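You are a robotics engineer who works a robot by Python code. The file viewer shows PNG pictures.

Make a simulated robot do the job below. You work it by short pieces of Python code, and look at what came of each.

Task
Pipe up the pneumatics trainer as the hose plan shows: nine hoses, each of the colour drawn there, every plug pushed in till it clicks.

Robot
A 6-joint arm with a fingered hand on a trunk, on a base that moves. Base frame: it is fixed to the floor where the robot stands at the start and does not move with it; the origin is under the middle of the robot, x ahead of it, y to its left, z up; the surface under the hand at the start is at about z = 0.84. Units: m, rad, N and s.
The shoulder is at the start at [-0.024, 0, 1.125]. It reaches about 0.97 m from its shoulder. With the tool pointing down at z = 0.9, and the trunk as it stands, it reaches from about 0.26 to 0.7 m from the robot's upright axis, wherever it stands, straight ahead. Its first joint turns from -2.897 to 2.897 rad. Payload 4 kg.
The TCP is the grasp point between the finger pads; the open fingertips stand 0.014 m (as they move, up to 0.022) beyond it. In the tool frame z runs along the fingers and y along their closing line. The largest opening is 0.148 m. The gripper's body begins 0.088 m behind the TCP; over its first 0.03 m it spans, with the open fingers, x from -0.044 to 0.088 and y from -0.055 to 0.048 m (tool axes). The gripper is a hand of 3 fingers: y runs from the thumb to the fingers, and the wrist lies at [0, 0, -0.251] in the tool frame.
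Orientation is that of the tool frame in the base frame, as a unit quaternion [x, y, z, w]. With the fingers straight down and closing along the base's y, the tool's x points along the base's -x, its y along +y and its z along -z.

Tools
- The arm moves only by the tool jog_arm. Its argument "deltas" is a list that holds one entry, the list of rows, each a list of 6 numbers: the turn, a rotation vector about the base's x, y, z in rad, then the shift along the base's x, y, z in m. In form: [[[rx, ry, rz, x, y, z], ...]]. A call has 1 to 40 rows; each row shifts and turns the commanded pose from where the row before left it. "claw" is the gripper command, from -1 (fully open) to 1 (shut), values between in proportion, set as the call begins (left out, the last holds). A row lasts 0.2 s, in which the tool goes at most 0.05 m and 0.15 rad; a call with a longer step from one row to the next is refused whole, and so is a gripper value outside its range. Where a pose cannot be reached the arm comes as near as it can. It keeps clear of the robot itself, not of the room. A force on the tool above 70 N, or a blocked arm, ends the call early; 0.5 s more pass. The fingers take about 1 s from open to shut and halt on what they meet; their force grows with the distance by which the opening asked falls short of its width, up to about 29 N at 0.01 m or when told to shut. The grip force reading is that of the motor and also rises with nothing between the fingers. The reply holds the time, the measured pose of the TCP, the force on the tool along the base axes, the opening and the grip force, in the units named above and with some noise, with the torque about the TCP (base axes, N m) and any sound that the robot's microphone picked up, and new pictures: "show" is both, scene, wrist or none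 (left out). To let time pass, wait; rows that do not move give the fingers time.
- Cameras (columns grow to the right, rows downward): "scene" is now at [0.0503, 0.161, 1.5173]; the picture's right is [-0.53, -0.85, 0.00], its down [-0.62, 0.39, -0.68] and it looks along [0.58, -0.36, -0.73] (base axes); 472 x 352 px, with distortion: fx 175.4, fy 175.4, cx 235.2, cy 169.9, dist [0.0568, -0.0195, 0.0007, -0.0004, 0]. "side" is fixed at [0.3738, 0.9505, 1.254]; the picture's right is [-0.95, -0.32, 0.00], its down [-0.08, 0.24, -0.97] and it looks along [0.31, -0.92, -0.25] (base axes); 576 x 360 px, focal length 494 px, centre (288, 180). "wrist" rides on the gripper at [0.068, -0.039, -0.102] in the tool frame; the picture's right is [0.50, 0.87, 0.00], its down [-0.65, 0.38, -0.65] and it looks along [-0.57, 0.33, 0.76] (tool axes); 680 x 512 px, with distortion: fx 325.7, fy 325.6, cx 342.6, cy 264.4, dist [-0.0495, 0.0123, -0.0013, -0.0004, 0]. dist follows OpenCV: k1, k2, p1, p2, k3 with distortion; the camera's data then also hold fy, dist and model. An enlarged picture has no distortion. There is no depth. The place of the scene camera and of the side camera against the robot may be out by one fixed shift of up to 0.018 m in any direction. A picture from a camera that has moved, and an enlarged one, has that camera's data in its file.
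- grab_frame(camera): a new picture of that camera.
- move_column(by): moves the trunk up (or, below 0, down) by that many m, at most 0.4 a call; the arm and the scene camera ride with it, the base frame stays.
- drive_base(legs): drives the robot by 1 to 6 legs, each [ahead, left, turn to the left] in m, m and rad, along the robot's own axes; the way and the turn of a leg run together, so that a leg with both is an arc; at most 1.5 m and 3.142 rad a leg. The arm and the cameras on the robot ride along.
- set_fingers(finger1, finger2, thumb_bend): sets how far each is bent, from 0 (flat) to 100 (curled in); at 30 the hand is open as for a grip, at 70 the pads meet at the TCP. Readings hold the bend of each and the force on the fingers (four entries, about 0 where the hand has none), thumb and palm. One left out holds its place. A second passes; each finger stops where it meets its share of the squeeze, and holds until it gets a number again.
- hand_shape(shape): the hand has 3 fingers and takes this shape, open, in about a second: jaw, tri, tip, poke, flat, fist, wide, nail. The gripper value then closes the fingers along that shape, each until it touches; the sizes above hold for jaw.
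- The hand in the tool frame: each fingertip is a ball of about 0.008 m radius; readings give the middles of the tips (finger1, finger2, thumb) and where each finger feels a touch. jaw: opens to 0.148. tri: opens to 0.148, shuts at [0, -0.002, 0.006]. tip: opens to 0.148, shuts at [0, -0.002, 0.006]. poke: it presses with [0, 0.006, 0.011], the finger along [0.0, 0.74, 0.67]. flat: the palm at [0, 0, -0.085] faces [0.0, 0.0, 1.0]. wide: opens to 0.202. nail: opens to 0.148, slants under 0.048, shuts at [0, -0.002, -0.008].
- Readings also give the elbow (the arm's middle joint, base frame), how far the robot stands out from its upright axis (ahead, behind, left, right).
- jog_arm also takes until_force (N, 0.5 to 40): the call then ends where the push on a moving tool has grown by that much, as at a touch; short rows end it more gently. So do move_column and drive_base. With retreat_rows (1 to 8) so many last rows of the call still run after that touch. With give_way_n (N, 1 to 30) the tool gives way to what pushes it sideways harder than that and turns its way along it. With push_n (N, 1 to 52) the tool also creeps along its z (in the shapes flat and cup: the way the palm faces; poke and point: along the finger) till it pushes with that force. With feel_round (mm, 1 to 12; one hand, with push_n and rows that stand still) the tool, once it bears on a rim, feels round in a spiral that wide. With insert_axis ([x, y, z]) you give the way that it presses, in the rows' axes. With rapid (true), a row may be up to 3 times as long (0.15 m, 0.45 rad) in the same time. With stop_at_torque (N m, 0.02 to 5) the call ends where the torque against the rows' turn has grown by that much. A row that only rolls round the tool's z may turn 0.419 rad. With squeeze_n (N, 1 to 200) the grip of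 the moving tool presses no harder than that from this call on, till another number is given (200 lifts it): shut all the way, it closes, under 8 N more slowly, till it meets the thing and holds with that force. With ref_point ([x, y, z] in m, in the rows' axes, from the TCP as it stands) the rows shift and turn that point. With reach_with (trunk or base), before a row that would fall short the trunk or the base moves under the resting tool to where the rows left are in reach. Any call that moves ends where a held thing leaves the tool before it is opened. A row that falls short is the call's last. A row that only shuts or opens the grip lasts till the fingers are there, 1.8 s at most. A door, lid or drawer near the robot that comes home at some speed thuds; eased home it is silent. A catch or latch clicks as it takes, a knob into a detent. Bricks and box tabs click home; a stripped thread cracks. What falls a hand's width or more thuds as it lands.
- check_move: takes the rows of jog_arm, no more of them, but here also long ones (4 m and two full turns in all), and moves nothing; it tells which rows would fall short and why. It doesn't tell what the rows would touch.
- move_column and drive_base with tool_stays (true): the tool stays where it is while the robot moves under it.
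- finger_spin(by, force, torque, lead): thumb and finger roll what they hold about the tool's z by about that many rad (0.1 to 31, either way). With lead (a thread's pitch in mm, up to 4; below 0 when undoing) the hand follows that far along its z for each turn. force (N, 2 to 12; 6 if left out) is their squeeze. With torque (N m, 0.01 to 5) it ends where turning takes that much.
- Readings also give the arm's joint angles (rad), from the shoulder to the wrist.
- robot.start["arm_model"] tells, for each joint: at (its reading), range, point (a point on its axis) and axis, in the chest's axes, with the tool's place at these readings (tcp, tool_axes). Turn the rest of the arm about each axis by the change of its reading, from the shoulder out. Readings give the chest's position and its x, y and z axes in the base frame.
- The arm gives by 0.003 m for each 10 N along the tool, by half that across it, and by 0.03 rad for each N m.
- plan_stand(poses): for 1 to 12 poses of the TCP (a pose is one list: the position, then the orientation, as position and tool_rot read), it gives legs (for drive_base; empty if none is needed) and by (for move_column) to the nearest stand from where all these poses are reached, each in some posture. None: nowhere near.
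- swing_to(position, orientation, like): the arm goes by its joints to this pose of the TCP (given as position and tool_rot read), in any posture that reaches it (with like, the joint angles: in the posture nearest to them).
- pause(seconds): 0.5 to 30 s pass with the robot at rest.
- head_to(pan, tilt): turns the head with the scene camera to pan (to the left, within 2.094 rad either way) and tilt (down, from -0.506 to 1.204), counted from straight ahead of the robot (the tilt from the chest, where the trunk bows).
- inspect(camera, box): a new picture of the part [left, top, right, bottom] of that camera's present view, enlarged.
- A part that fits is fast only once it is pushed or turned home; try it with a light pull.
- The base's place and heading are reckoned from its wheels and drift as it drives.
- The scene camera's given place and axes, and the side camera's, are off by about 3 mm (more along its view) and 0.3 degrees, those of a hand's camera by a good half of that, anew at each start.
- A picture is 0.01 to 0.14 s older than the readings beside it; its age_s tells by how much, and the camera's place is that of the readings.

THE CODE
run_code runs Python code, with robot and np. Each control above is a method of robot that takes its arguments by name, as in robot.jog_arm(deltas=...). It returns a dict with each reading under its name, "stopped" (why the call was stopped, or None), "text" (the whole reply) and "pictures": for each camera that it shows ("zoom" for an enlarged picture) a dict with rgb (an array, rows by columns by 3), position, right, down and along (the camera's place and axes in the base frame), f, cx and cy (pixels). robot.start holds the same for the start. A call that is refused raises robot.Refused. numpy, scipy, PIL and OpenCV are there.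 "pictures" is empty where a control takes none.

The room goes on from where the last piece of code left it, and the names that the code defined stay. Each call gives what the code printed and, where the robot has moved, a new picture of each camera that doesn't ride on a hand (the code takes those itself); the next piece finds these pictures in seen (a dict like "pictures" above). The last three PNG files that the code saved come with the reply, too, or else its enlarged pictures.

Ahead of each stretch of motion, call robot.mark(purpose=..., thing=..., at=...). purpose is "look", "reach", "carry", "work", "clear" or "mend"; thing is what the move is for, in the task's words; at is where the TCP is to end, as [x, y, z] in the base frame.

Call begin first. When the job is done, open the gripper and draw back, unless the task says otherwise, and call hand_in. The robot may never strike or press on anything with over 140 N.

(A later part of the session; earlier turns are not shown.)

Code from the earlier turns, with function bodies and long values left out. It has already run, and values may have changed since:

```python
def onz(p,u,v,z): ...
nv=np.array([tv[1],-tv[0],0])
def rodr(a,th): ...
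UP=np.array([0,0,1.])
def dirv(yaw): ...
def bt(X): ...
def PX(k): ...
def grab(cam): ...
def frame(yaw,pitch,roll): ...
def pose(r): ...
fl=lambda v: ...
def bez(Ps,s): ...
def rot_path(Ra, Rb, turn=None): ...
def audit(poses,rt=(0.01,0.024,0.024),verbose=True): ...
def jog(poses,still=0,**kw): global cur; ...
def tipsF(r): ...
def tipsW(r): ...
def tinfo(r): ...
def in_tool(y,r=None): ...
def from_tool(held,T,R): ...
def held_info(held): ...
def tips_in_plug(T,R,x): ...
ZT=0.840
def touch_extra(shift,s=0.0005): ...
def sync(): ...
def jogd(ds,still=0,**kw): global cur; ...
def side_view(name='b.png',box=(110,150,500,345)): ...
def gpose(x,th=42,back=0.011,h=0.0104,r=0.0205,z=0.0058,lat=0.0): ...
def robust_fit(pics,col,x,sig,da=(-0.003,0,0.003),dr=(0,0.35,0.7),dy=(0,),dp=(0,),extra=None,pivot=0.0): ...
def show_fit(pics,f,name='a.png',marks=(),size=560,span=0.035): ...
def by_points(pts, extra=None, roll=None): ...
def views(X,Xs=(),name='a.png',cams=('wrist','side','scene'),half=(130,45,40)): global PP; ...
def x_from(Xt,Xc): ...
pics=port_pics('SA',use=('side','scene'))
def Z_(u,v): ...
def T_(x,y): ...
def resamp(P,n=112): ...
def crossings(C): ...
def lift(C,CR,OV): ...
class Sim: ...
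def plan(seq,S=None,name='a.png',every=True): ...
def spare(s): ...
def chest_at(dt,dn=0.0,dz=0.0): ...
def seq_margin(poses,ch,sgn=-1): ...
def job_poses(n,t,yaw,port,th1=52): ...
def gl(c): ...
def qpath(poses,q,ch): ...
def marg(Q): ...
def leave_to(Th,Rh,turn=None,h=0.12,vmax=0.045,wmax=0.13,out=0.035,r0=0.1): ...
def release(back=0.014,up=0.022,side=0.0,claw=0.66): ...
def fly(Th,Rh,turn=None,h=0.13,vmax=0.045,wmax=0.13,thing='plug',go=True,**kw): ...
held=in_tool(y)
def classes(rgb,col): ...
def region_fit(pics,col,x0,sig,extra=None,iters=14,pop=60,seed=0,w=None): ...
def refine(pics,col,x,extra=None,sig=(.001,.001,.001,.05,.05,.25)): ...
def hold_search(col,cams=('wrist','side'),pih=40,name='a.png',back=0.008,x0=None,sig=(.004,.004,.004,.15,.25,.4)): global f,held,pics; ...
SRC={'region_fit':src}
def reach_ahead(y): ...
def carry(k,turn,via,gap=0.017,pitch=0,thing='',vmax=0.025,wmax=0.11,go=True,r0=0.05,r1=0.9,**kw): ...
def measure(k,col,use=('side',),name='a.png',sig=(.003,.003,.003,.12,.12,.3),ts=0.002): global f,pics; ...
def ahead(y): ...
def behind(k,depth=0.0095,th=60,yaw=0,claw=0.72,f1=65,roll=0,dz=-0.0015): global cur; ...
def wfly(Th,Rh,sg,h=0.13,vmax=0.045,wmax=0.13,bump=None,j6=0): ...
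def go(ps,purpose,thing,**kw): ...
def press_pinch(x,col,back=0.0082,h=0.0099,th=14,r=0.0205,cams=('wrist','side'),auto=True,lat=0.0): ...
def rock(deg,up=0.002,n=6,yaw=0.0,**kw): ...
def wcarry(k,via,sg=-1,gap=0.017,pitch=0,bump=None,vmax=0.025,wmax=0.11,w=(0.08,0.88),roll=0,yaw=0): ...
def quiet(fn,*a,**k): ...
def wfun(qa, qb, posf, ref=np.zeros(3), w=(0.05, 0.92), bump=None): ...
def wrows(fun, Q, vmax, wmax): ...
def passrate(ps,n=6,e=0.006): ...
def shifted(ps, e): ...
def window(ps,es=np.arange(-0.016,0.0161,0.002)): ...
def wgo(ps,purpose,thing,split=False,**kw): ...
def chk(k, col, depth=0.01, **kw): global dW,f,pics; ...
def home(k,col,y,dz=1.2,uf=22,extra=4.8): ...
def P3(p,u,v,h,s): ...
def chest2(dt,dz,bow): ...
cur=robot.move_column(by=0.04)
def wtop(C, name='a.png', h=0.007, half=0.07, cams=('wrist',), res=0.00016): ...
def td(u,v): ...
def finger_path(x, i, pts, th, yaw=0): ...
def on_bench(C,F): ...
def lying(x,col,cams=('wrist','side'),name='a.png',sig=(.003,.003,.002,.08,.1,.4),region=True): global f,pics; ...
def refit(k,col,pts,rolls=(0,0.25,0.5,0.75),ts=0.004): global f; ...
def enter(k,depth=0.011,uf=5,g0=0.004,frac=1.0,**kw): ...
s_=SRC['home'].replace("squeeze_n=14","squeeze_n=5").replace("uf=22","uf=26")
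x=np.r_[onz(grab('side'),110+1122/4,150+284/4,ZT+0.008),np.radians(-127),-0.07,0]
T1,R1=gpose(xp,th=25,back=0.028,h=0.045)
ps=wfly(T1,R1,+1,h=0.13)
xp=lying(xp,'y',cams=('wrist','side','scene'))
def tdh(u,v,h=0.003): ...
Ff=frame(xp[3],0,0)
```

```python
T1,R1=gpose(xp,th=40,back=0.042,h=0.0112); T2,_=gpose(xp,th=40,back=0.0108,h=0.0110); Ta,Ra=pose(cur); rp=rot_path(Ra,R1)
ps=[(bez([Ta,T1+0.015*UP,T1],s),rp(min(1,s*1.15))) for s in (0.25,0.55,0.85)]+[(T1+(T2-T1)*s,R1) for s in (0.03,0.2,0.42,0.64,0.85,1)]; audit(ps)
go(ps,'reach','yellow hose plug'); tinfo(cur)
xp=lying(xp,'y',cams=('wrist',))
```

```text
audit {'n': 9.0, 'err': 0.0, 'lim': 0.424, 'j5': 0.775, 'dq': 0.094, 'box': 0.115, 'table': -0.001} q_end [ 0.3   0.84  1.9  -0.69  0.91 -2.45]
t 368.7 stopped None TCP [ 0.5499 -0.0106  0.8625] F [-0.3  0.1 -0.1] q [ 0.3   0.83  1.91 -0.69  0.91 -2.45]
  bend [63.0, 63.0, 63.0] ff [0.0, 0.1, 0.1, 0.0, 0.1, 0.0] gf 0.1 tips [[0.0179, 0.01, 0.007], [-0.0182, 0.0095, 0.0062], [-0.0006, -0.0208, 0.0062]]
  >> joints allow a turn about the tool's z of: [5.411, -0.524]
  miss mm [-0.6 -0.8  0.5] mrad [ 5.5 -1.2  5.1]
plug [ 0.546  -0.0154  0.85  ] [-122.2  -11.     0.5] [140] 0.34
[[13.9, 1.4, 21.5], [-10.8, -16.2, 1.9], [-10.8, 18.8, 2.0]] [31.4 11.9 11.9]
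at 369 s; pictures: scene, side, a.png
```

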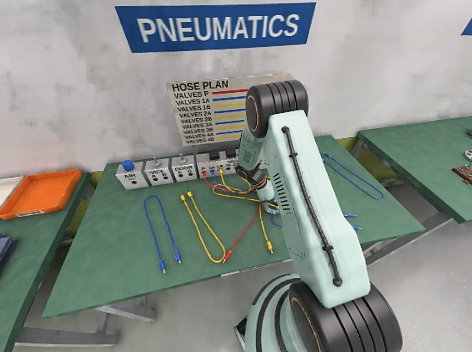

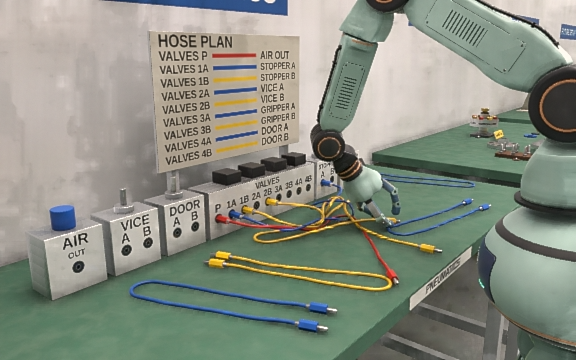

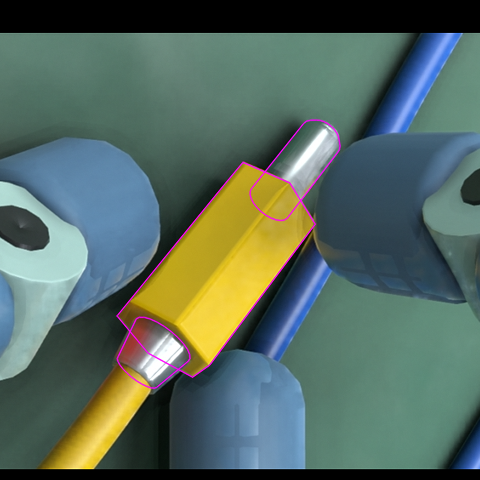

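```python
views(xp[:3],(),'a.png',('wrist','side','scene'),half=(190,30,26))
```

```text
at 369 s; pictures: a.png
```

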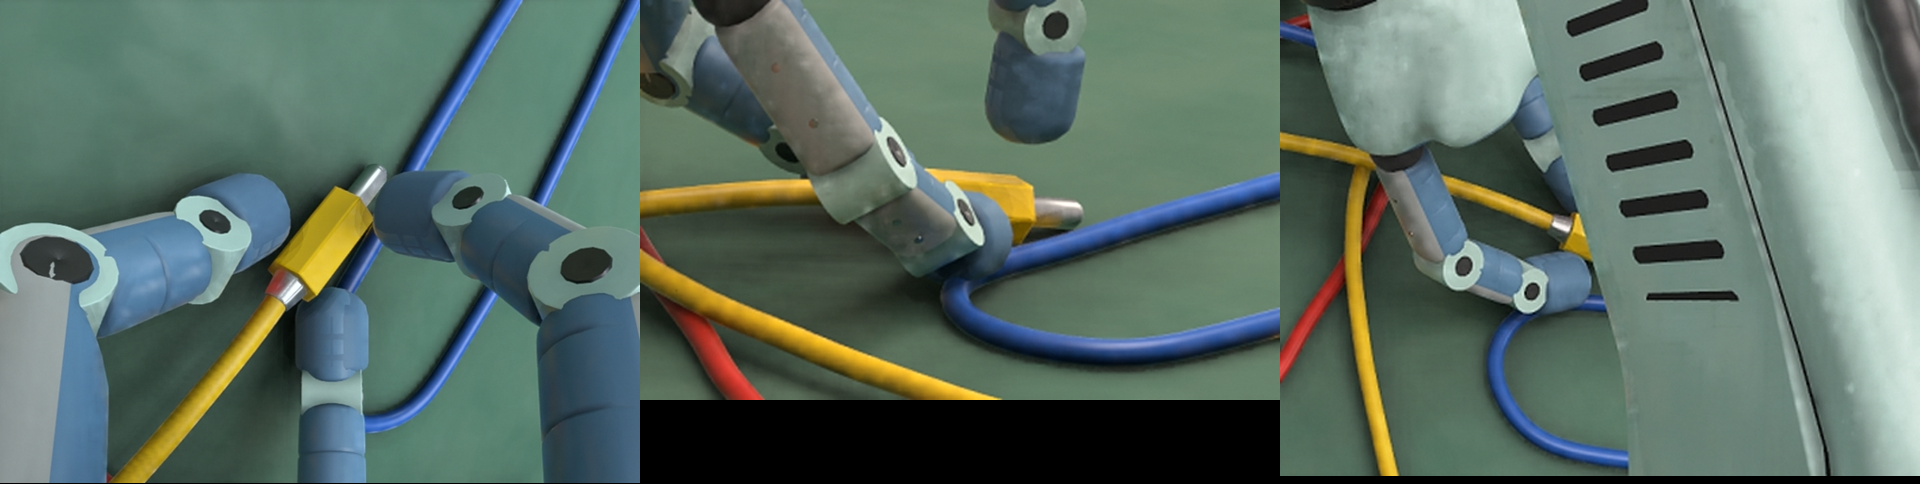

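```python
ab=bt(dirv(xp[3])); lb=bt(np.cross(UP,dirv(xp[3])))
jogd([tuple(-0.5*lb+[0,0,-0.9]),tuple(-0.4*lb+[0,0,-0.8])],still=2,claw=0.9,squeeze_n=4); print(tipsF(cur).round(1).tolist())
y=hold_search('y',cams=('wrist',),x0=xp,sig=(.002,.002,.002,.08,.1,.3)); ahead(y)
```

```text
t 369.9 stopped None TCP [ 0.5501 -0.0096  0.8611] F [ 0.  -0.3  1.9] q [ 0.3   0.84  1.9  -0.69  0.91 -2.45]
  bend [70.0, 66.0, 67.0] ff [1.3, 4.2, 0.0, 0.1, 4.1, 0.0] gf 3.0 tips [[0.0076, 0.0049, 0.0032], [-0.0119, 0.0106, 0.0058], [0.0004, -0.0148, 0.0055]]
  >> mean force: [0.37, 0.01, 0.6]
  >> touch: [[0.0048, 0.0062, 0.0118], [-0.0105, 0.0041, 0.0056], [-0.0036, -0.0102, 0.0072]]
  >> joints allow a turn about the tool's z of: [5.411, -0.524]
  touch f1 [ 7.3 -3.  11.8] h 16.7
  touch f2 [-7.  -8.8  5.6] h 12.3
  touch th [-8.2  7.   7.2] h 10.3
  moved [ 0.2  0.  -1.9]
[[9.0, -0.4, 3.2], [-5.0, -15.1, 5.8], [-7.1, 13.0, 5.5]]
region [ 0.5458 -0.017   0.85  ] [-119.9  -11.2   -9.4] 230
plug [ 0.5462 -0.0171  0.85  ] [-119.4  -11.2   -2.5] [92] 0.34
held c [-1.5 -0.2 14. ] pitch-in-hand 39.0 yaw 2.8
   f1 touch in plug [ 3.6 -3.   8.2] tip [-1.8 -0.3 15. ]
   f2 touch in plug [-10.5  -8.1   0.9] tip [ -9.4 -14.5   2.3]
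   th touch in plug [-9.2  7.7 -0.9] tip [-9.5 13.7  1.1]
room for the stem mm [np.float64(18.8), np.float64(19.0), np.float64(29.8), np.float64(45.1), np.float64(29.7), np.float64(43.7)]
at 370 s; pictures: scene, side, a.png
```

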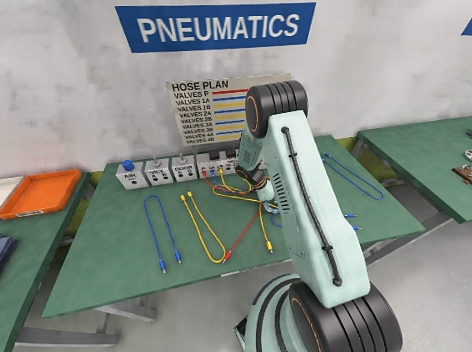

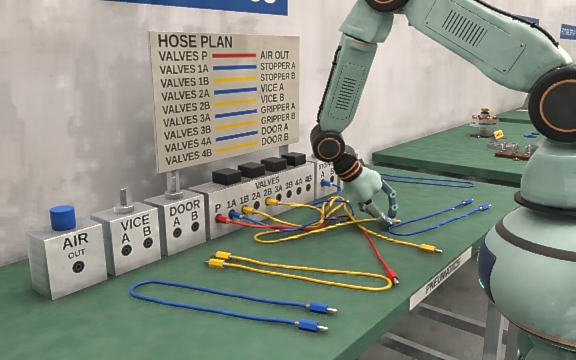

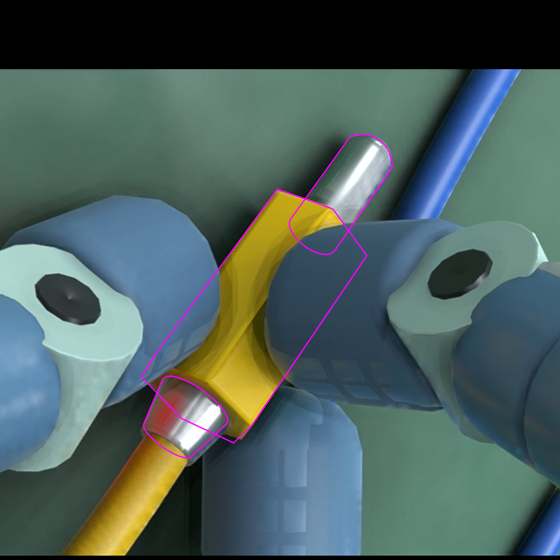

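```python
via=[(0.52,-0.02,0.95),(0.42,0.16,0.97),(0.44,0.42,0.98),(0.64,0.52,0.97)]
ps=wcarry('VB',via,vmax=0.032,wmax=0.14,w=(0.04,0.92),bump=(0.3,0.3,0)); print(J5.round(2)); print(window(ps,np.arange(-0.044,0.0441,0.004)))
```

```text
q [ 0.3   0.84  1.91 -0.69  0.91 -2.45] -> [-0.44  0.97  1.55  1.38 -0.66  0.31] margin [0.28 3.  ] rows 36 clear [0.033 0.035]
   [ 0.542 -0.016  0.864] [-119.  -11.   -2.]
   [0.519 0.014 0.905] [-135.  -19.    5.]
   [0.5   0.064 0.929] [-154.  -28.    8.]
   [0.488 0.125 0.945] [-176.  -35.    7.]
   [0.486 0.192 0.955] [159. -39.   1.]
   [0.495 0.262 0.961] [133. -39.  -6.]
   [0.518 0.329 0.961] [108. -36. -10.]
   [0.551 0.387 0.957] [ 86. -31. -10.]
   [0.594 0.434 0.948] [ 64. -26. -12.]
   [0.64  0.466 0.935] [ 41. -19. -17.]
   [0.69  0.486 0.917] [ 22. -11. -11.]
   [0.737 0.491 0.896] [ 3. -2. -4.]
[ 0.91  0.9   0.88  0.87  0.85  0.84  0.82  0.8   0.78  0.76  0.73  0.7   0.67  0.64  0.6   0.56  0.52  0.47  0.42  0.37  0.33  0.29  0.25  0.17  0.06 -0.06
 -0.18 -0.25 -0.3  -0.35 -0.42 -0.49 -0.56 -0.64 -0.66 -0.66]
.....###########.......
(11, np.float64(-0.003999999999999962))
at 370 s; pictures: scene, side
```

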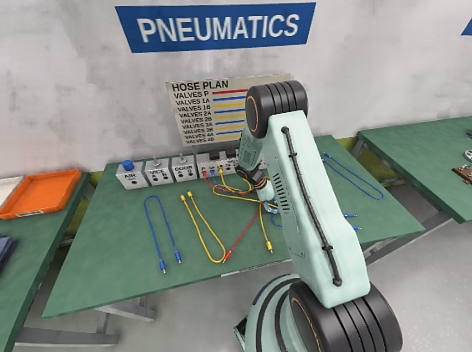

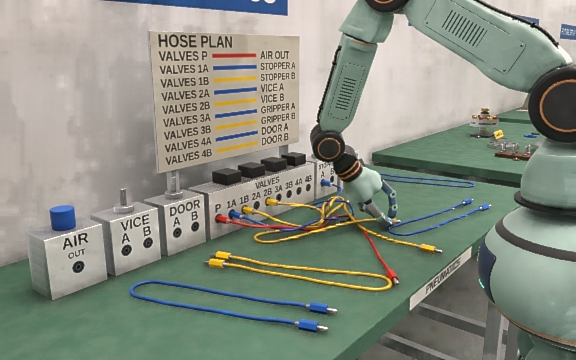

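```python
robot.mark(purpose='carry',thing='yellow hose plug to VICE B',at=fl(pose(cur)[0]+0.012*UP))
jogd([(0,0,1),(0,0,3),(0,1,8)],squeeze_n=7); print(tipsF(cur).round(1).tolist())
ff=cur['finger forces']
if ff[1]>2.5 and ff[4]>2.5:
    ps=quiet(wcarry,'VB',via,vmax=0.032,wmax=0.135,w=(0.04,0.92),bump=(0.3,0.3,0))
    if wgo(ps,'carry','yellow hose plug to VICE B'): tinfo(cur); print(tipsF(cur).round(1).tolist()); measure('VB','y',ts=0.004,sig=(.004,.004,.004,.15,.2,.3)); ahead(from_tool(held,*pose(cur)))
side_view('b.png')
```

```text
t 371.0 stopped None TCP [ 0.55   -0.0092  0.8725] F [-0.6 -0.1  0. ] q [ 0.3   0.81  1.92 -0.68  0.92 -2.46]
  bend [71.0, 66.0, 66.0] ff [1.1, 4.8, 0.1, 0.1, 4.3, 0.0] gf 5.2 tips [[0.0068, 0.0032, 0.0032], [-0.0119, 0.0089, 0.0061], [-0.0005, -0.0141, 0.0066]]
  >> touch: [[0.0026, 0.0039, 0.0119], [-0.01, 0.0043, 0.0062], [-0.0042, -0.011, 0.0067]]
  >> joints allow a turn about the tool's z of: [5.411, -0.524]
  touch f1 [ 4.2 -2.1 11.9] h 26.1
  touch f2 [-6.5 -8.7  6.2] h 23.6
  touch th [-9.1  7.4  6.7] h 21.5
  moved [-0.1  2.6 12.2]
[[7.5, 0.6, 3.2], [-5.9, -13.7, 6.1], [-7.5, 12.0, 6.6]]
..##########...........
t 374.6 stopped stopped in row 3: the held thing left the tool; the commanded pose is now the measured one TCP [ 0.5407 -0.0043  0.8962] F [ 0.5 -1.5  0.6] q [ 0.29  0.73  1.97 -0.65  0.92 -2.43]
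  bend [71.0, 71.0, 67.0] ff [0.0, 0.0, 0.1, 0.0, 0.1, 0.0] gf 4.5 tips [[0.0061, 0.0028, 0.0042], [-0.0067, 0.0039, 0.0042], [0.0009, -0.0101, 0.0036]]
  >> joints allow a turn about the tool's z of: [5.411, -0.524]
  >> stopped in row 3: the held thing left the tool; the commanded pose is now the measured one
  miss mm [-208.7 -494.7    1.3] mrad [  250.8    85.4 -2114.6]
[[6.7, 0.6, 4.2], [-3.9, -6.7, 4.2], [-4.3, 9.2, 3.6]]
  wrist reg [0. 0. 0.] []
   side reg [ 0.  -0.   0.1] 3
region [ 0.5334 -0.008   0.888 ] [-125.9  -10.9    2. ] -11
plug [ 0.5334 -0.008   0.888 ] [-125.1  -11.5    2.4] [3, 0] 0.28
  TIP vs port mm [-289.9 -521.8   -3. ]
held c [ 0.4 -5.9 12.6] pitch-in-hand 39.9 yaw -0.6
room for the stem mm [np.float64(19.6), np.float64(20.1), np.float64(29.4), np.float64(43.6), np.float64(30.3), np.float64(44.6)]
at 375 s; pictures: scene, side, a.png, b.png
```

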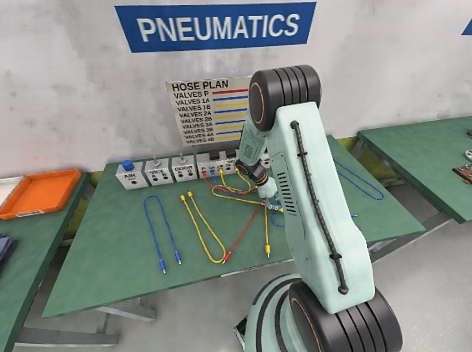

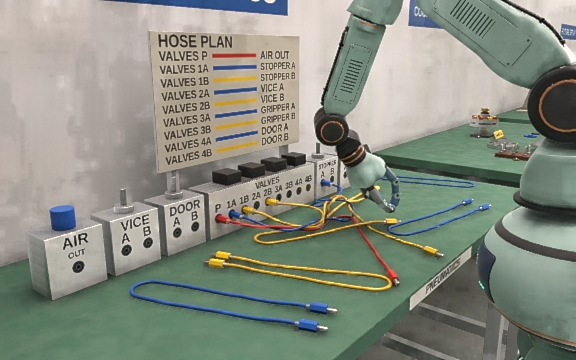

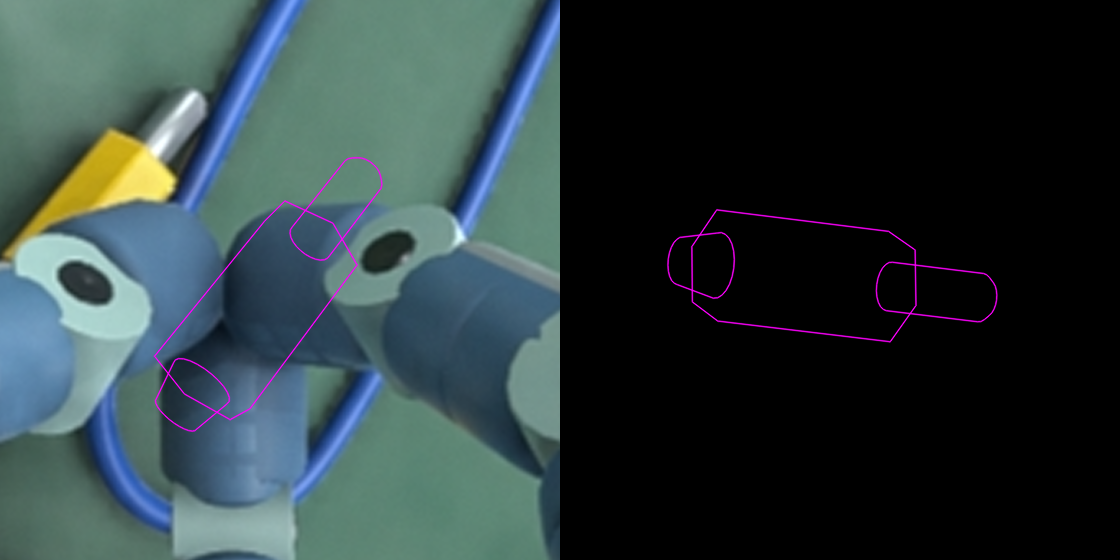

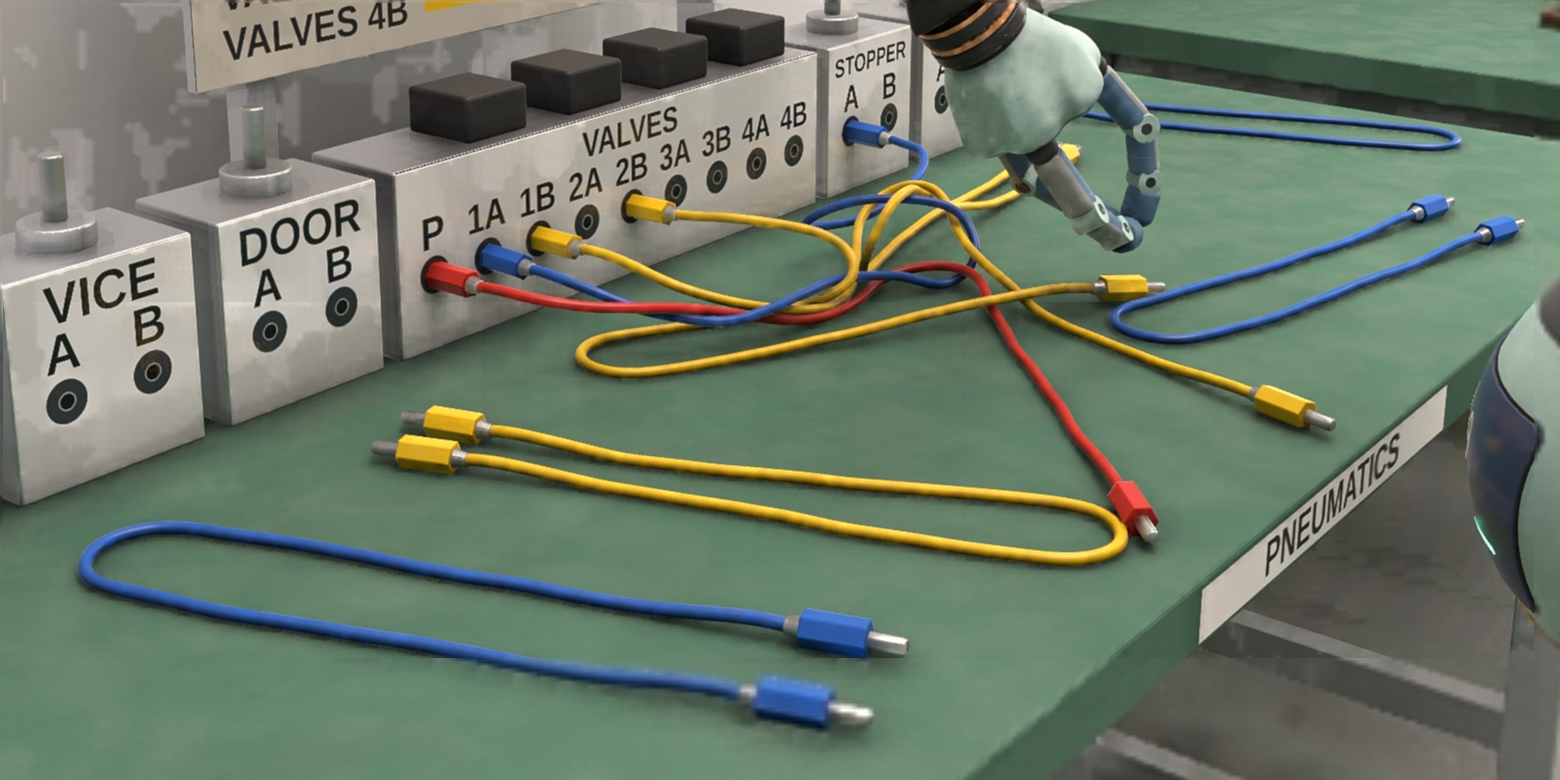

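```python
x=np.r_[onz(grab('side'),110+1122/4,150+287/4,ZT+0.008),np.radians(-125),-0.1,0]; print(bt(x[:3]))
xp=lying(x,'y',cams=('wrist','side','scene'),sig=(.004,.004,.002,.1,.1,.4))
wtop(xp[:3]-0.015*dirv(xp[3]),name='b.png',cams=('scene',))
```

```text
[ 0.5439 -0.0172  0.848 ]
plug [ 0.5437 -0.0132  0.8488] [-120.    -7.1   18.9] [68, 112, 25] 0.37
[[0.8, -5.3, 49.9], [-8.0, -11.7, 43.1], [-7.4, 4.2, 43.7]] [58.6 51.9 52.5]
at 375 s; pictures: a.png, b.png
```

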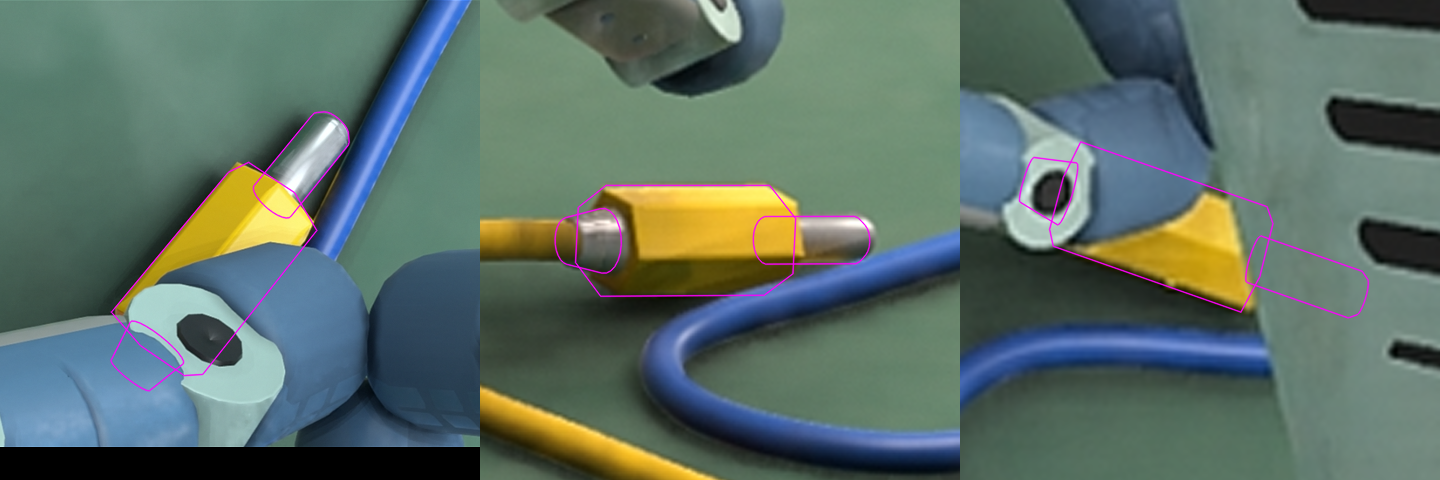

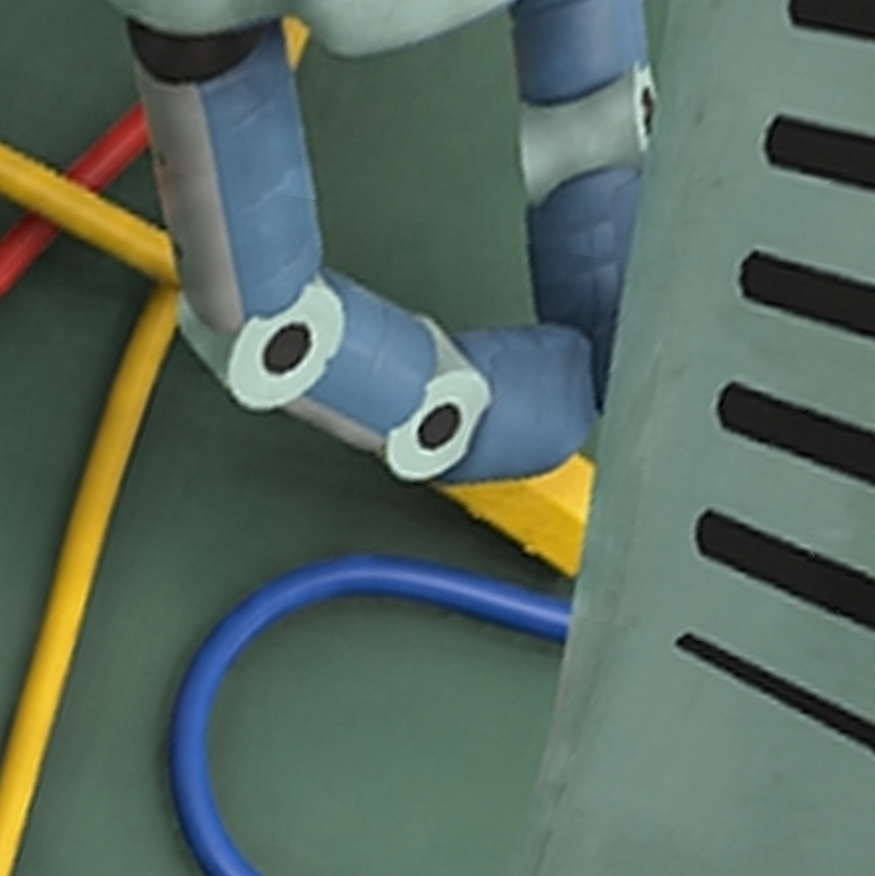

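```python
T1,R1=gpose(xp,th=36,back=0.033,h=0.0113); T2,R2=gpose(xp,th=28,back=0.0085,h=0.0112); Ta,Ra=pose(cur); rp=rot_path(Ra,R1); r2=rot_path(R1,R2)
ps=[(bez([Ta,T1+0.03*UP,T1+0.012*UP,T1],s),rp(min(1,s*1.15))) for s in (0.15,0.35,0.6,0.85)]+[(T1+(T2-T1)*s,r2(s*s)) for s in (0.03,0.25,0.55,0.82,1)]; audit(ps)
go(ps,'mend','yellow hose plug',claw=0.66); tinfo(cur)
xp=lying(xp,'y',cams=('wrist',))
```

```text
audit {'n': 9.0, 'err': 0.0, 'lim': 0.461, 'j5': 0.664, 'dq': 0.064, 'box': 0.14, 'table': -0.001} q_end [ 0.37  0.73  2.05 -0.68  0.66 -2.54]
t 376.9 stopped None TCP [ 0.5428 -0.0121  0.8602] F [-0.1 -0.   2.6] q [ 0.37  0.73  2.05 -0.68  0.66 -2.53]
  bend [63.0, 63.0, 63.0] ff [0.0, 0.1, 0.0, 0.1, 1.6, 0.0] gf 0.1 tips [[0.0171, 0.0103, 0.0058], [-0.0179, 0.0099, 0.0065], [0.0, -0.0197, 0.0064]]
  >> touch: [-, -, [-0.0052, -0.022, 0.015]]
  >> joints allow a turn about the tool's z of: [5.411, -0.349]
  miss mm [-1.9 -0.8 -0.9] mrad [ 0.4 -7.3 -3.1]
  touch th [-15.5  16.5  15. ] h -0.3
plug [ 0.5428 -0.0128  0.8487] [-121.6   -8.     1.6] [118] 0.29
[[18.9, -0.9, 15.6], [-7.3, -18.6, 0.7], [-7.6, 16.0, 1.3]] [24.3  9.3  9.9]
at 377 s; pictures: scene, side, a.png
```

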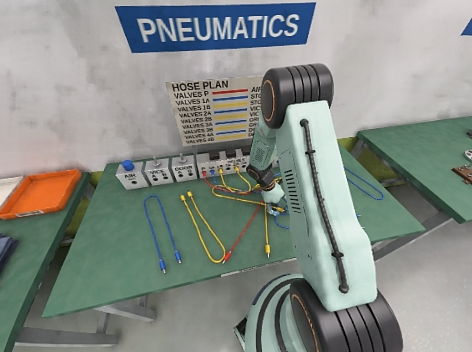

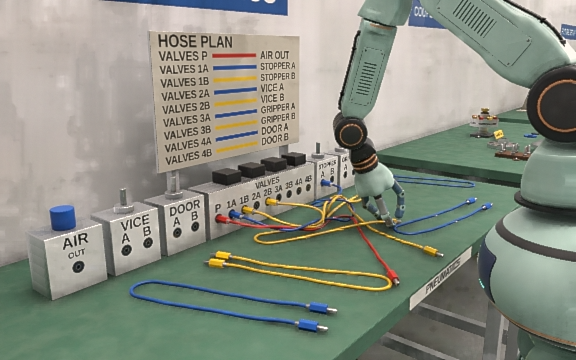

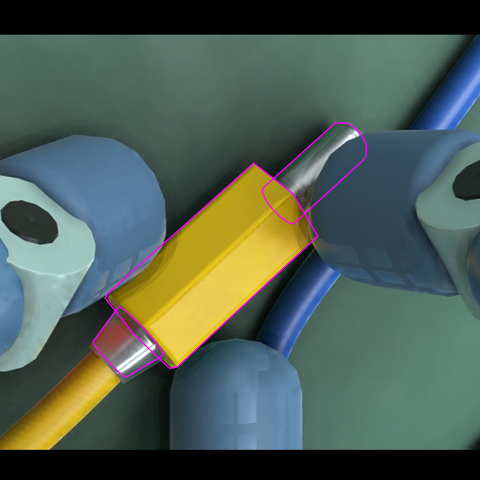

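```python
def tilt_press(x,col,deg,d=(0,0,0),cams=('wrist',),auto=True):
    Ta,Ra=pose(cur); a=dirv(x[3]); l=np.cross(UP,a); P=tipsW(cur)[1:].mean(0); D=(d[0]*a+d[1]*l+d[2]*UP)*1e-3; n=max(1,int(np.ceil(abs(deg)/5)))
    jog([(P+rodr(l,np.radians(deg*s))@(Ta-P)+D*s,rodr(l,np.radians(deg*s))@Ra) for s in np.arange(1,n+1)/n]); sync(); tinfo(cur)
    x=x.copy(); x[4]=-0.21; x[2]=ZT+0.0098; y=lying(x,col,cams=cams,region=False); tp=tips_in_plug(*pose(cur),np.r_[y[:5],0])
    good=y[4]<-0.15 and tp[1:,2].mean()<0.9 and abs(tp[1:,1].mean())<2.3 and -12.5<tp[1:,0].mean()<-5.5 and 0.4<cur['finger forces'][0]<5
    if good and auto: close3(y,col,cams)
    else: print('NOT CLOSED')
    return y
def close3(y,col,cams=('wrist',)):
    jog([],still=3,claw=0.9,squeeze_n=3); tinfo(cur); sync(); return lying(y,col,cams=cams,region=False)
y=tilt_press(xp,'y',13.5,d=(-0.7,1.2,0.4))
```

```text
t 377.9 stopped None TCP [ 0.5423 -0.0146  0.8592] F [-0.4 -0.4  1.3] q [ 0.49  0.65  2.15 -0.54  0.41 -2.76]
  bend [63.0, 63.0, 63.0] ff [0.9, 0.0, 0.0, 0.0, 0.1, 0.0] gf 0.0 tips [[0.0171, 0.0103, 0.0058], [-0.0179, 0.0099, 0.0065], [-0.0004, -0.0216, 0.0073]]
  >> touch: [[0.0174, 0.0104, 0.0157], -, -]
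  >> joints allow a turn about the tool's z of: [5.76, -0.175]
  miss mm [-0.7 -1.5  0.4] mrad [-3.8 -3.4  6.9]
  touch f1 [20.3 -0.3 15.7] h 9.0
plug [ 0.5436 -0.0126  0.8494] [-121.5  -10.4    1.1] [115] 0.25
[[21.3, 0.3, 9.1], [-7.6, -17.5, 0.6], [-8.9, 18.5, 0.1]] [18.5 10.   9.5]
t 379.1 stopped None TCP [ 0.5423 -0.0147  0.8593] F [-1.4 -0.3  2.7] q [ 0.49  0.65  2.15 -0.54  0.41 -2.76]
  bend [64.0, 65.0, 66.0] ff [4.4, 2.7, 0.0, 0.0, 2.6, 0.0] gf 2.7 tips [[0.0151, 0.0089, 0.0062], [-0.0135, 0.008, 0.0057], [0.0001, -0.0158, 0.0055]]
  >> mean force: [-0.64, -0.57, 1.91]
  >> touch: [[0.0132, 0.0079, 0.0131], [-0.0107, 0.0035, 0.0058], [-0.0028, -0.0112, 0.0062]]
  >> joints allow a turn about the tool's z of: [5.76, -0.175]
  touch f1 [15.4 -0.2 13.1] h 10.5
  touch f2 [-7.5 -8.4  5.8] h 11.7
  touch th [-8.   8.3  6.2] h 11.4
plug [ 0.544  -0.0122  0.8503] [-120.6  -13.9    3.3] [80] 0.21
[[19.7, 0.1, 7.3], [-4.7, -13.6, 1.3], [-5.2, 13.8, 1.8]] [17.6 11.6 12.1]
at 379 s; pictures: scene, side, a.png
```

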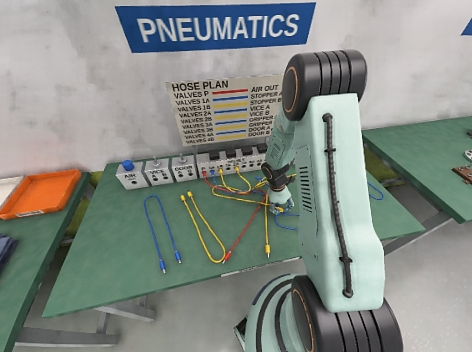

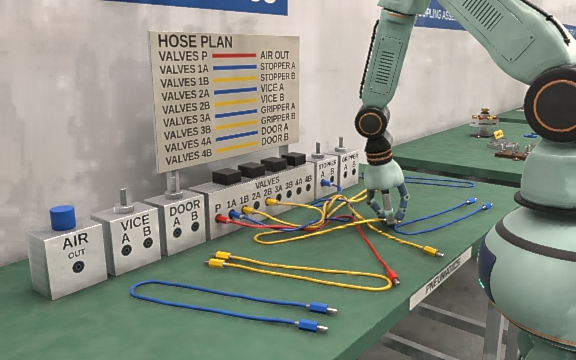

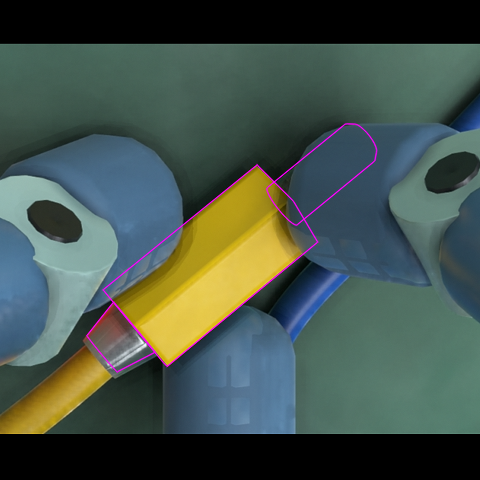

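```python
import inspect as _i
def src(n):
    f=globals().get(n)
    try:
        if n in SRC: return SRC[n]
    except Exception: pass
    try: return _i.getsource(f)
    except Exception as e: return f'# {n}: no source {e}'
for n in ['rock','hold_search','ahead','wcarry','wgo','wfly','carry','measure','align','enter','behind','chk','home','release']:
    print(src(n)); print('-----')
```

```text
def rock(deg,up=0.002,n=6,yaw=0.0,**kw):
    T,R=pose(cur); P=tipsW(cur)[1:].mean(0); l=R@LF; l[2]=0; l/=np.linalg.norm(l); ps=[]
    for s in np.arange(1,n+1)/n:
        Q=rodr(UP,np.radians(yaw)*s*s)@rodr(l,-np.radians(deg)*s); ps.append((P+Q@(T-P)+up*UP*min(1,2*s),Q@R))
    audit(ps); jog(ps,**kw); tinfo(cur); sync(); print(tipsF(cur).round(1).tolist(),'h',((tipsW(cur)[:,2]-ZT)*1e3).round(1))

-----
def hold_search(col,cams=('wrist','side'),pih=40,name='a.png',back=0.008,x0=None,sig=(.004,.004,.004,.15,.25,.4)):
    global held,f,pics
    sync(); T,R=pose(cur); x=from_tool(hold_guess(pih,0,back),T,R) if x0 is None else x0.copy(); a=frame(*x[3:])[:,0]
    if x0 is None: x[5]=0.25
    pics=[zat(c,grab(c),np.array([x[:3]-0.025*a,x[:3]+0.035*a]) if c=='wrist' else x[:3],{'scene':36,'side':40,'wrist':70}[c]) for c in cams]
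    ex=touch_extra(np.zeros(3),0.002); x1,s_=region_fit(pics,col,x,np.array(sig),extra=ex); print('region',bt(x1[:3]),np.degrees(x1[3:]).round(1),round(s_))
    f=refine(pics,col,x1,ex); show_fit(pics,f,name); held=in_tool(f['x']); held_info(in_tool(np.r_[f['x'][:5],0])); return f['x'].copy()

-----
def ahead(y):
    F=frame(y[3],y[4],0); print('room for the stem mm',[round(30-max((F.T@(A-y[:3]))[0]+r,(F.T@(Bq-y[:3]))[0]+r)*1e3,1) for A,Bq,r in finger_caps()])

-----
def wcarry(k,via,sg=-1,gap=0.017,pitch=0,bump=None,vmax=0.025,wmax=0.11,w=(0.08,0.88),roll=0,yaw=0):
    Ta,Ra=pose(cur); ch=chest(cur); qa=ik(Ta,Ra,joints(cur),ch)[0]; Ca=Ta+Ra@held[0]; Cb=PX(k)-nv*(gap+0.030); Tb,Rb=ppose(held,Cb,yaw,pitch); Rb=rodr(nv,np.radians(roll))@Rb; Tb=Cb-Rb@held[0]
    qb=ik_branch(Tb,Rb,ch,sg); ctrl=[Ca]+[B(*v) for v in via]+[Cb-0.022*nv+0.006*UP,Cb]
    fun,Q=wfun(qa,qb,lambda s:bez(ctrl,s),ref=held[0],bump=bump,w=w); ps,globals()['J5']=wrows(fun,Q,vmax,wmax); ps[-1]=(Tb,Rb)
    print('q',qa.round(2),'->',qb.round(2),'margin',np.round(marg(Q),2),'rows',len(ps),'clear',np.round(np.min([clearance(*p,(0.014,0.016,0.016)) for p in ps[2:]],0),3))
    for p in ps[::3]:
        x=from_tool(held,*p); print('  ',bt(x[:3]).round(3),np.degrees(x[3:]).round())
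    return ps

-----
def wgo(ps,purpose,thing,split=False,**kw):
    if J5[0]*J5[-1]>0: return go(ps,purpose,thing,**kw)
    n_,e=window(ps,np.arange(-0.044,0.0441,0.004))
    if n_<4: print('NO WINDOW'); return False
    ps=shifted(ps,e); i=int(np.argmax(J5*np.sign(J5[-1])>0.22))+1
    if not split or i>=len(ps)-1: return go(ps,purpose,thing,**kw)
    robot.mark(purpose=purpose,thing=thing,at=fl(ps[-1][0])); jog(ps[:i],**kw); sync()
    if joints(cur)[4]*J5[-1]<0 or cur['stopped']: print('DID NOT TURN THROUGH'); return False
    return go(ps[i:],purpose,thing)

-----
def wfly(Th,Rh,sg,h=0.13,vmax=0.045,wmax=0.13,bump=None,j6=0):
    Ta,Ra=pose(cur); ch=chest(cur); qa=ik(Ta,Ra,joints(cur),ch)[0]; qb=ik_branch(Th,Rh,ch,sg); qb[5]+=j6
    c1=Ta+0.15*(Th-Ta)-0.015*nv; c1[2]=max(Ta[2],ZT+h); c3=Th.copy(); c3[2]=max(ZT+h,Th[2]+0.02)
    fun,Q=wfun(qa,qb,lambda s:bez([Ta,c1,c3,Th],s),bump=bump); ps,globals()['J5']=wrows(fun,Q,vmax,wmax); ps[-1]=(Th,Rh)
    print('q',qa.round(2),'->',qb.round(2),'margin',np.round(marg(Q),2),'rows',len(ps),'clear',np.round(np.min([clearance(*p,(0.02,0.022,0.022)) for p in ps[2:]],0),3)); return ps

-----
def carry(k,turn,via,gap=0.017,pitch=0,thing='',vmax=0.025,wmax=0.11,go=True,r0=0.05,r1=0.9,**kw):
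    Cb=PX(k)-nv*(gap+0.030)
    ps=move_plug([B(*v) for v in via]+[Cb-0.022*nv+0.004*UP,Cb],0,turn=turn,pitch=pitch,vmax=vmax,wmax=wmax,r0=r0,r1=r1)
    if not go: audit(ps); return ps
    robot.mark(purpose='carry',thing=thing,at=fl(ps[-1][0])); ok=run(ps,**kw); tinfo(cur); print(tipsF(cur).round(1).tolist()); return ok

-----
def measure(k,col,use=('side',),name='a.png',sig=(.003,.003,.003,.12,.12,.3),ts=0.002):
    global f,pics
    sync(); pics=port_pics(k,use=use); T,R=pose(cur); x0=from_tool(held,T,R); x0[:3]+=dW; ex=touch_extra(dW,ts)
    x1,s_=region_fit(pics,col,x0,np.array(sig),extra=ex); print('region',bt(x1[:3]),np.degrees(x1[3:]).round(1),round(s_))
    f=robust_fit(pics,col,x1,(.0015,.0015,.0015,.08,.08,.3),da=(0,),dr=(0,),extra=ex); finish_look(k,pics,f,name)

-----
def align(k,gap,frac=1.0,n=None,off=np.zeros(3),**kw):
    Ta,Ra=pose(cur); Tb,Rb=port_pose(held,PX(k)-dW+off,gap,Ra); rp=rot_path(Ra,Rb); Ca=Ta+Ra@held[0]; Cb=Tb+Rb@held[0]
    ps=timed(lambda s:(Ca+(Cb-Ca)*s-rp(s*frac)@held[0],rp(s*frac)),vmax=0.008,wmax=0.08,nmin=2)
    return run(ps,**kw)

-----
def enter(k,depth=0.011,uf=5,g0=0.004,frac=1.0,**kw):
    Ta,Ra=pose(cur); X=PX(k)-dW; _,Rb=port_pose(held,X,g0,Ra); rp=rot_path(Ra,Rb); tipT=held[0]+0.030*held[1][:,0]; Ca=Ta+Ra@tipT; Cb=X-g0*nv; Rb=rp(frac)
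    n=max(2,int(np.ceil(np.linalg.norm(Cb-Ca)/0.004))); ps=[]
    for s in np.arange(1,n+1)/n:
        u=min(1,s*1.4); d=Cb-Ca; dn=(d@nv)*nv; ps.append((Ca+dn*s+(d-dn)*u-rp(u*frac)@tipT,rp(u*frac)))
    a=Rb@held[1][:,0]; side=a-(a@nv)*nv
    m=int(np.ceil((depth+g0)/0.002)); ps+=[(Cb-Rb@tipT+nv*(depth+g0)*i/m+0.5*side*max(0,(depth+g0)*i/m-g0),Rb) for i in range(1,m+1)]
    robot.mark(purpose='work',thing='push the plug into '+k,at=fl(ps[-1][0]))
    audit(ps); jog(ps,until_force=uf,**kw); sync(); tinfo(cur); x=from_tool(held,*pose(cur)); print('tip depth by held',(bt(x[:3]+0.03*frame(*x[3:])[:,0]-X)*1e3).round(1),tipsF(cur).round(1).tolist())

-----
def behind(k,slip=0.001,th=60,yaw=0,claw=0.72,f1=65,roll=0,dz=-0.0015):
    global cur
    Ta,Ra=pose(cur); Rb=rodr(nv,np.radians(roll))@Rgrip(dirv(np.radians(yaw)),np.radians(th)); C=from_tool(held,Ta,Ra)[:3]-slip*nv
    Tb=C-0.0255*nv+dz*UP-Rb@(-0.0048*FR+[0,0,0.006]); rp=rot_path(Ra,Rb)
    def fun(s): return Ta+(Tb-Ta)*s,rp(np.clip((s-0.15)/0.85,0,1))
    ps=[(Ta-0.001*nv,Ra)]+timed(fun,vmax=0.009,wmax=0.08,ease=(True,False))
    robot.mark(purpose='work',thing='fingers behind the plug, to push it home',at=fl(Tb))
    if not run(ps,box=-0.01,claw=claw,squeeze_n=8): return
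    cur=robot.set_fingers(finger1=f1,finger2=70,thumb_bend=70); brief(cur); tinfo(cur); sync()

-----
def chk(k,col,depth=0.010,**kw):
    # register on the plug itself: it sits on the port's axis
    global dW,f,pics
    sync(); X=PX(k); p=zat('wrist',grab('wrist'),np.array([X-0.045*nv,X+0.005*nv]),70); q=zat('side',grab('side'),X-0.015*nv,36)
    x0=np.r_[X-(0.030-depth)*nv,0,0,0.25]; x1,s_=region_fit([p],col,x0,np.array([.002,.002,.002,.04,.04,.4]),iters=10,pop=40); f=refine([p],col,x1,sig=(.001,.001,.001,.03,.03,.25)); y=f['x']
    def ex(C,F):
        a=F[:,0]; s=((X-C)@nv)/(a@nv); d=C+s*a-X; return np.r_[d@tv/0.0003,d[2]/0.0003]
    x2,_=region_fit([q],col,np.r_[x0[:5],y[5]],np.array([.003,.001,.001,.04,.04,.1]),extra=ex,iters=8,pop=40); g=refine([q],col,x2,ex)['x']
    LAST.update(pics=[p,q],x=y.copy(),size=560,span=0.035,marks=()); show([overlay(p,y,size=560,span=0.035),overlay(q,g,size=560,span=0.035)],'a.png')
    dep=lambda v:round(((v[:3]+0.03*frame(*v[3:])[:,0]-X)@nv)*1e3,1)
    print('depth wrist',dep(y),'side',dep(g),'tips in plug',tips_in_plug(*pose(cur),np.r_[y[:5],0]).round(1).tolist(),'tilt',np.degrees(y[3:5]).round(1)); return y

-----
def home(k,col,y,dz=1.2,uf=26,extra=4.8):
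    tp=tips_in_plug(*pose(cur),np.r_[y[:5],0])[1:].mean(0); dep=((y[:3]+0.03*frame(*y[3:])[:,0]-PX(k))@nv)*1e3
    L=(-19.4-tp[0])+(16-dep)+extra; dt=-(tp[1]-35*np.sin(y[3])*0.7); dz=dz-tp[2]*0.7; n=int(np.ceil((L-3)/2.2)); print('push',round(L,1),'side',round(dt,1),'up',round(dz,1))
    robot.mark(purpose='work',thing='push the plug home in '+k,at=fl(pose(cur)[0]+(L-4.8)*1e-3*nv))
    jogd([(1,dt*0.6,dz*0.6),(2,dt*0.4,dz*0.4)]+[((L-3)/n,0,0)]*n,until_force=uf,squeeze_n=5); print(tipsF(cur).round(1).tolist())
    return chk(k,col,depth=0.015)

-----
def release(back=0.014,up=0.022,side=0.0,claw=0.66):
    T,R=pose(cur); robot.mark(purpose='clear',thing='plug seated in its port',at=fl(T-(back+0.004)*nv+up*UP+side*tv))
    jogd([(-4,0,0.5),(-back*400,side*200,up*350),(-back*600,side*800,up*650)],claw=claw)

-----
at 379 s; pictures: none, as the robot has not moved
```

```python
robot.mark(purpose='carry',thing='yellow hose plug for VICE B',at=fl(PX('VB')-0.05*nv))
rock(37)
y=hold_search('y',pih=48,back=0.005); ahead(y)
```

```text
audit {'n': 6.0, 'err': 0.0, 'lim': 0.382, 'j5': 0.522, 'dq': 0.136, 'box': 0.118, 'table': -0.001} q_end [ 0.22  0.93  1.84 -0.77  1.09 -2.36]
t 380.9 stopped None TCP [ 0.5444 -0.0075  0.8631] F [-0.7  0.6  0.3] q [ 0.22  0.93  1.84 -0.76  1.09 -2.37]
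  bend [69.0, 68.0, 66.0] ff [0.0, 1.5, 0.0, 0.0, 1.6, 0.1] gf 3.0 tips [[0.0109, 0.0061, 0.0037], [-0.0116, 0.0068, 0.0049], [0.0002, -0.0139, 0.0045]]
  >> touch: [-, [-0.0101, 0.0015, 0.0067], [-0.0044, -0.01, 0.0071]]
  >> joints allow a turn about the tool's z of: [5.236, -0.524]
  miss mm [-1.9  0.8 -0.3] mrad [ 2.9  2.7 -7.4]
  touch f2 [-8.  -6.3  6.7] h 12.6
  touch th [-8.8  6.5  7.1] h 11.8
[[12.5, 0.2, 3.7], [-6.6, -11.7, 4.9], [-6.8, 12.1, 4.5]] h [31.2 15.4 15.7]
region [ 0.5474 -0.0105  0.8541] [-122.9   -6.5  -14.3] 100
plug [ 0.5478 -0.0105  0.8534] [-123.4   -5.9   -6.6] [86, 14] 0.5
held c [-7.   2.8  7.8] pitch-in-hand 32.6 yaw -3.5
   f2 touch in plug [-0.9 -9.2 -0.2] tip [ -1.3 -14.6   1.9]
   th touch in plug [-1.8  3.6 -1.1] tip [-3.2  9.2  2. ]
room for the stem mm [np.float64(10.2), np.float64(12.8), np.float64(21.3), np.float64(35.3), np.float64(23.5), np.float64(38.8)]
at 381 s; pictures: scene, side, a.png
```

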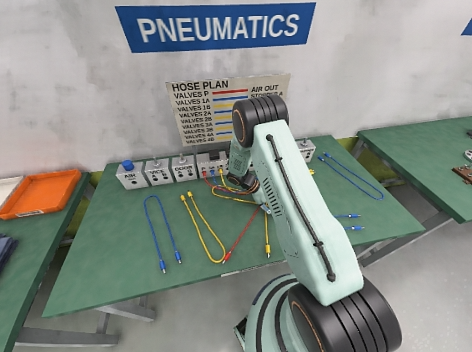

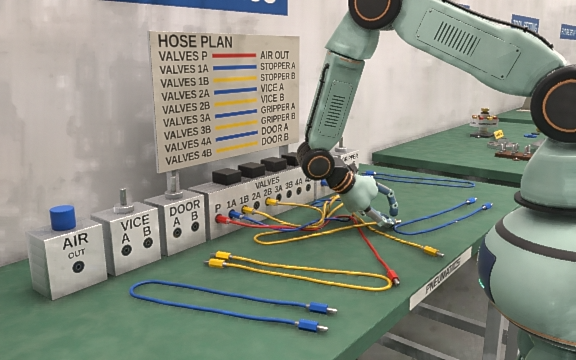

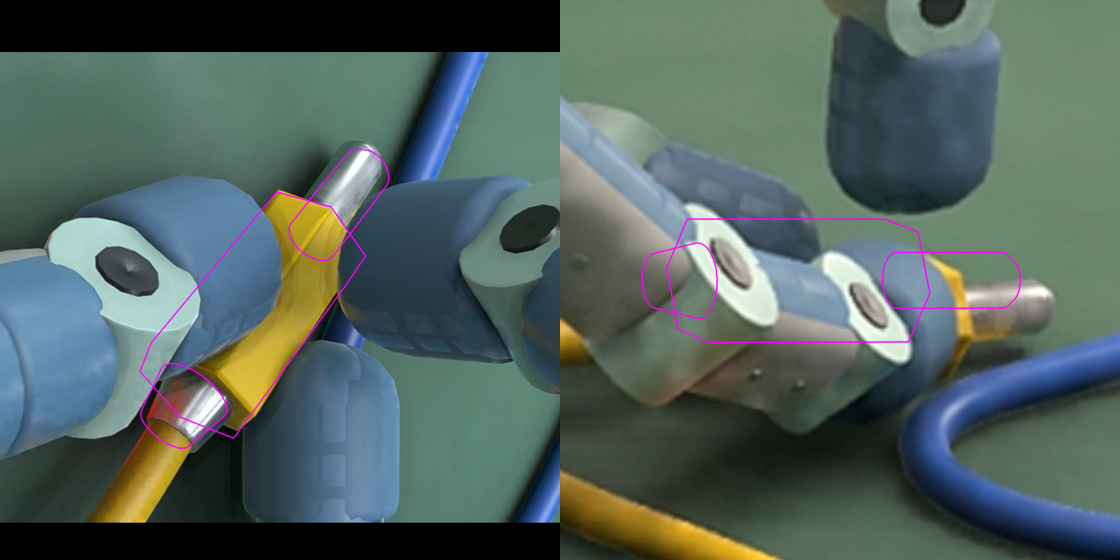

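```python
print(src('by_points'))
ex=touch_extra(np.zeros(3),0.004)
x1=by_points([(30,367,152),(-20,168,428),(30,1053,305)],extra=ex,roll=0.0); print(bt(x1[:3]),np.degrees(x1[3:]))
f=robust_fit(pics,'y',x1,(.0012,.0012,.0012,.06,.06,.2),da=(0,),dr=(0,0.25,0.5,0.75),extra=ex); show_fit(pics,f,'a.png')
held=in_tool(f['x']); held_info(in_tool(np.r_[f['x'][:5],0])); y=f['x'].copy(); ahead(y)
```

```text
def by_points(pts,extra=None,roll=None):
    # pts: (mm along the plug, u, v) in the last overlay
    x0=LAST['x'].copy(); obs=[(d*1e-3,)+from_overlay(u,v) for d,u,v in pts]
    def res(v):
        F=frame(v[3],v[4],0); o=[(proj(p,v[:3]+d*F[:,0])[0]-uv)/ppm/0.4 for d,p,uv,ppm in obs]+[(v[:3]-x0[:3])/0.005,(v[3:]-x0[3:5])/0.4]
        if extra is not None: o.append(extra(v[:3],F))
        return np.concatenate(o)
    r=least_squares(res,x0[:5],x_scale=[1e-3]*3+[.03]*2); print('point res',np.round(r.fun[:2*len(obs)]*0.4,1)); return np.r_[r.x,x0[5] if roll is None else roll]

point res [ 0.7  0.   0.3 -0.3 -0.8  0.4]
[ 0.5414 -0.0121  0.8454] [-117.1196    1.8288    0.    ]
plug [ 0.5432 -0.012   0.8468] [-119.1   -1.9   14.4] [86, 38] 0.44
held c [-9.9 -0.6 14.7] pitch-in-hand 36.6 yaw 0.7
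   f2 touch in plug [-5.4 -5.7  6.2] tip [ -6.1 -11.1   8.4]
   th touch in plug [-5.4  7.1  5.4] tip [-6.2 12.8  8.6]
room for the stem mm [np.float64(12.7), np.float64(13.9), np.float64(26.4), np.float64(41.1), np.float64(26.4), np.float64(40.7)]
at 381 s; pictures: a.png
```

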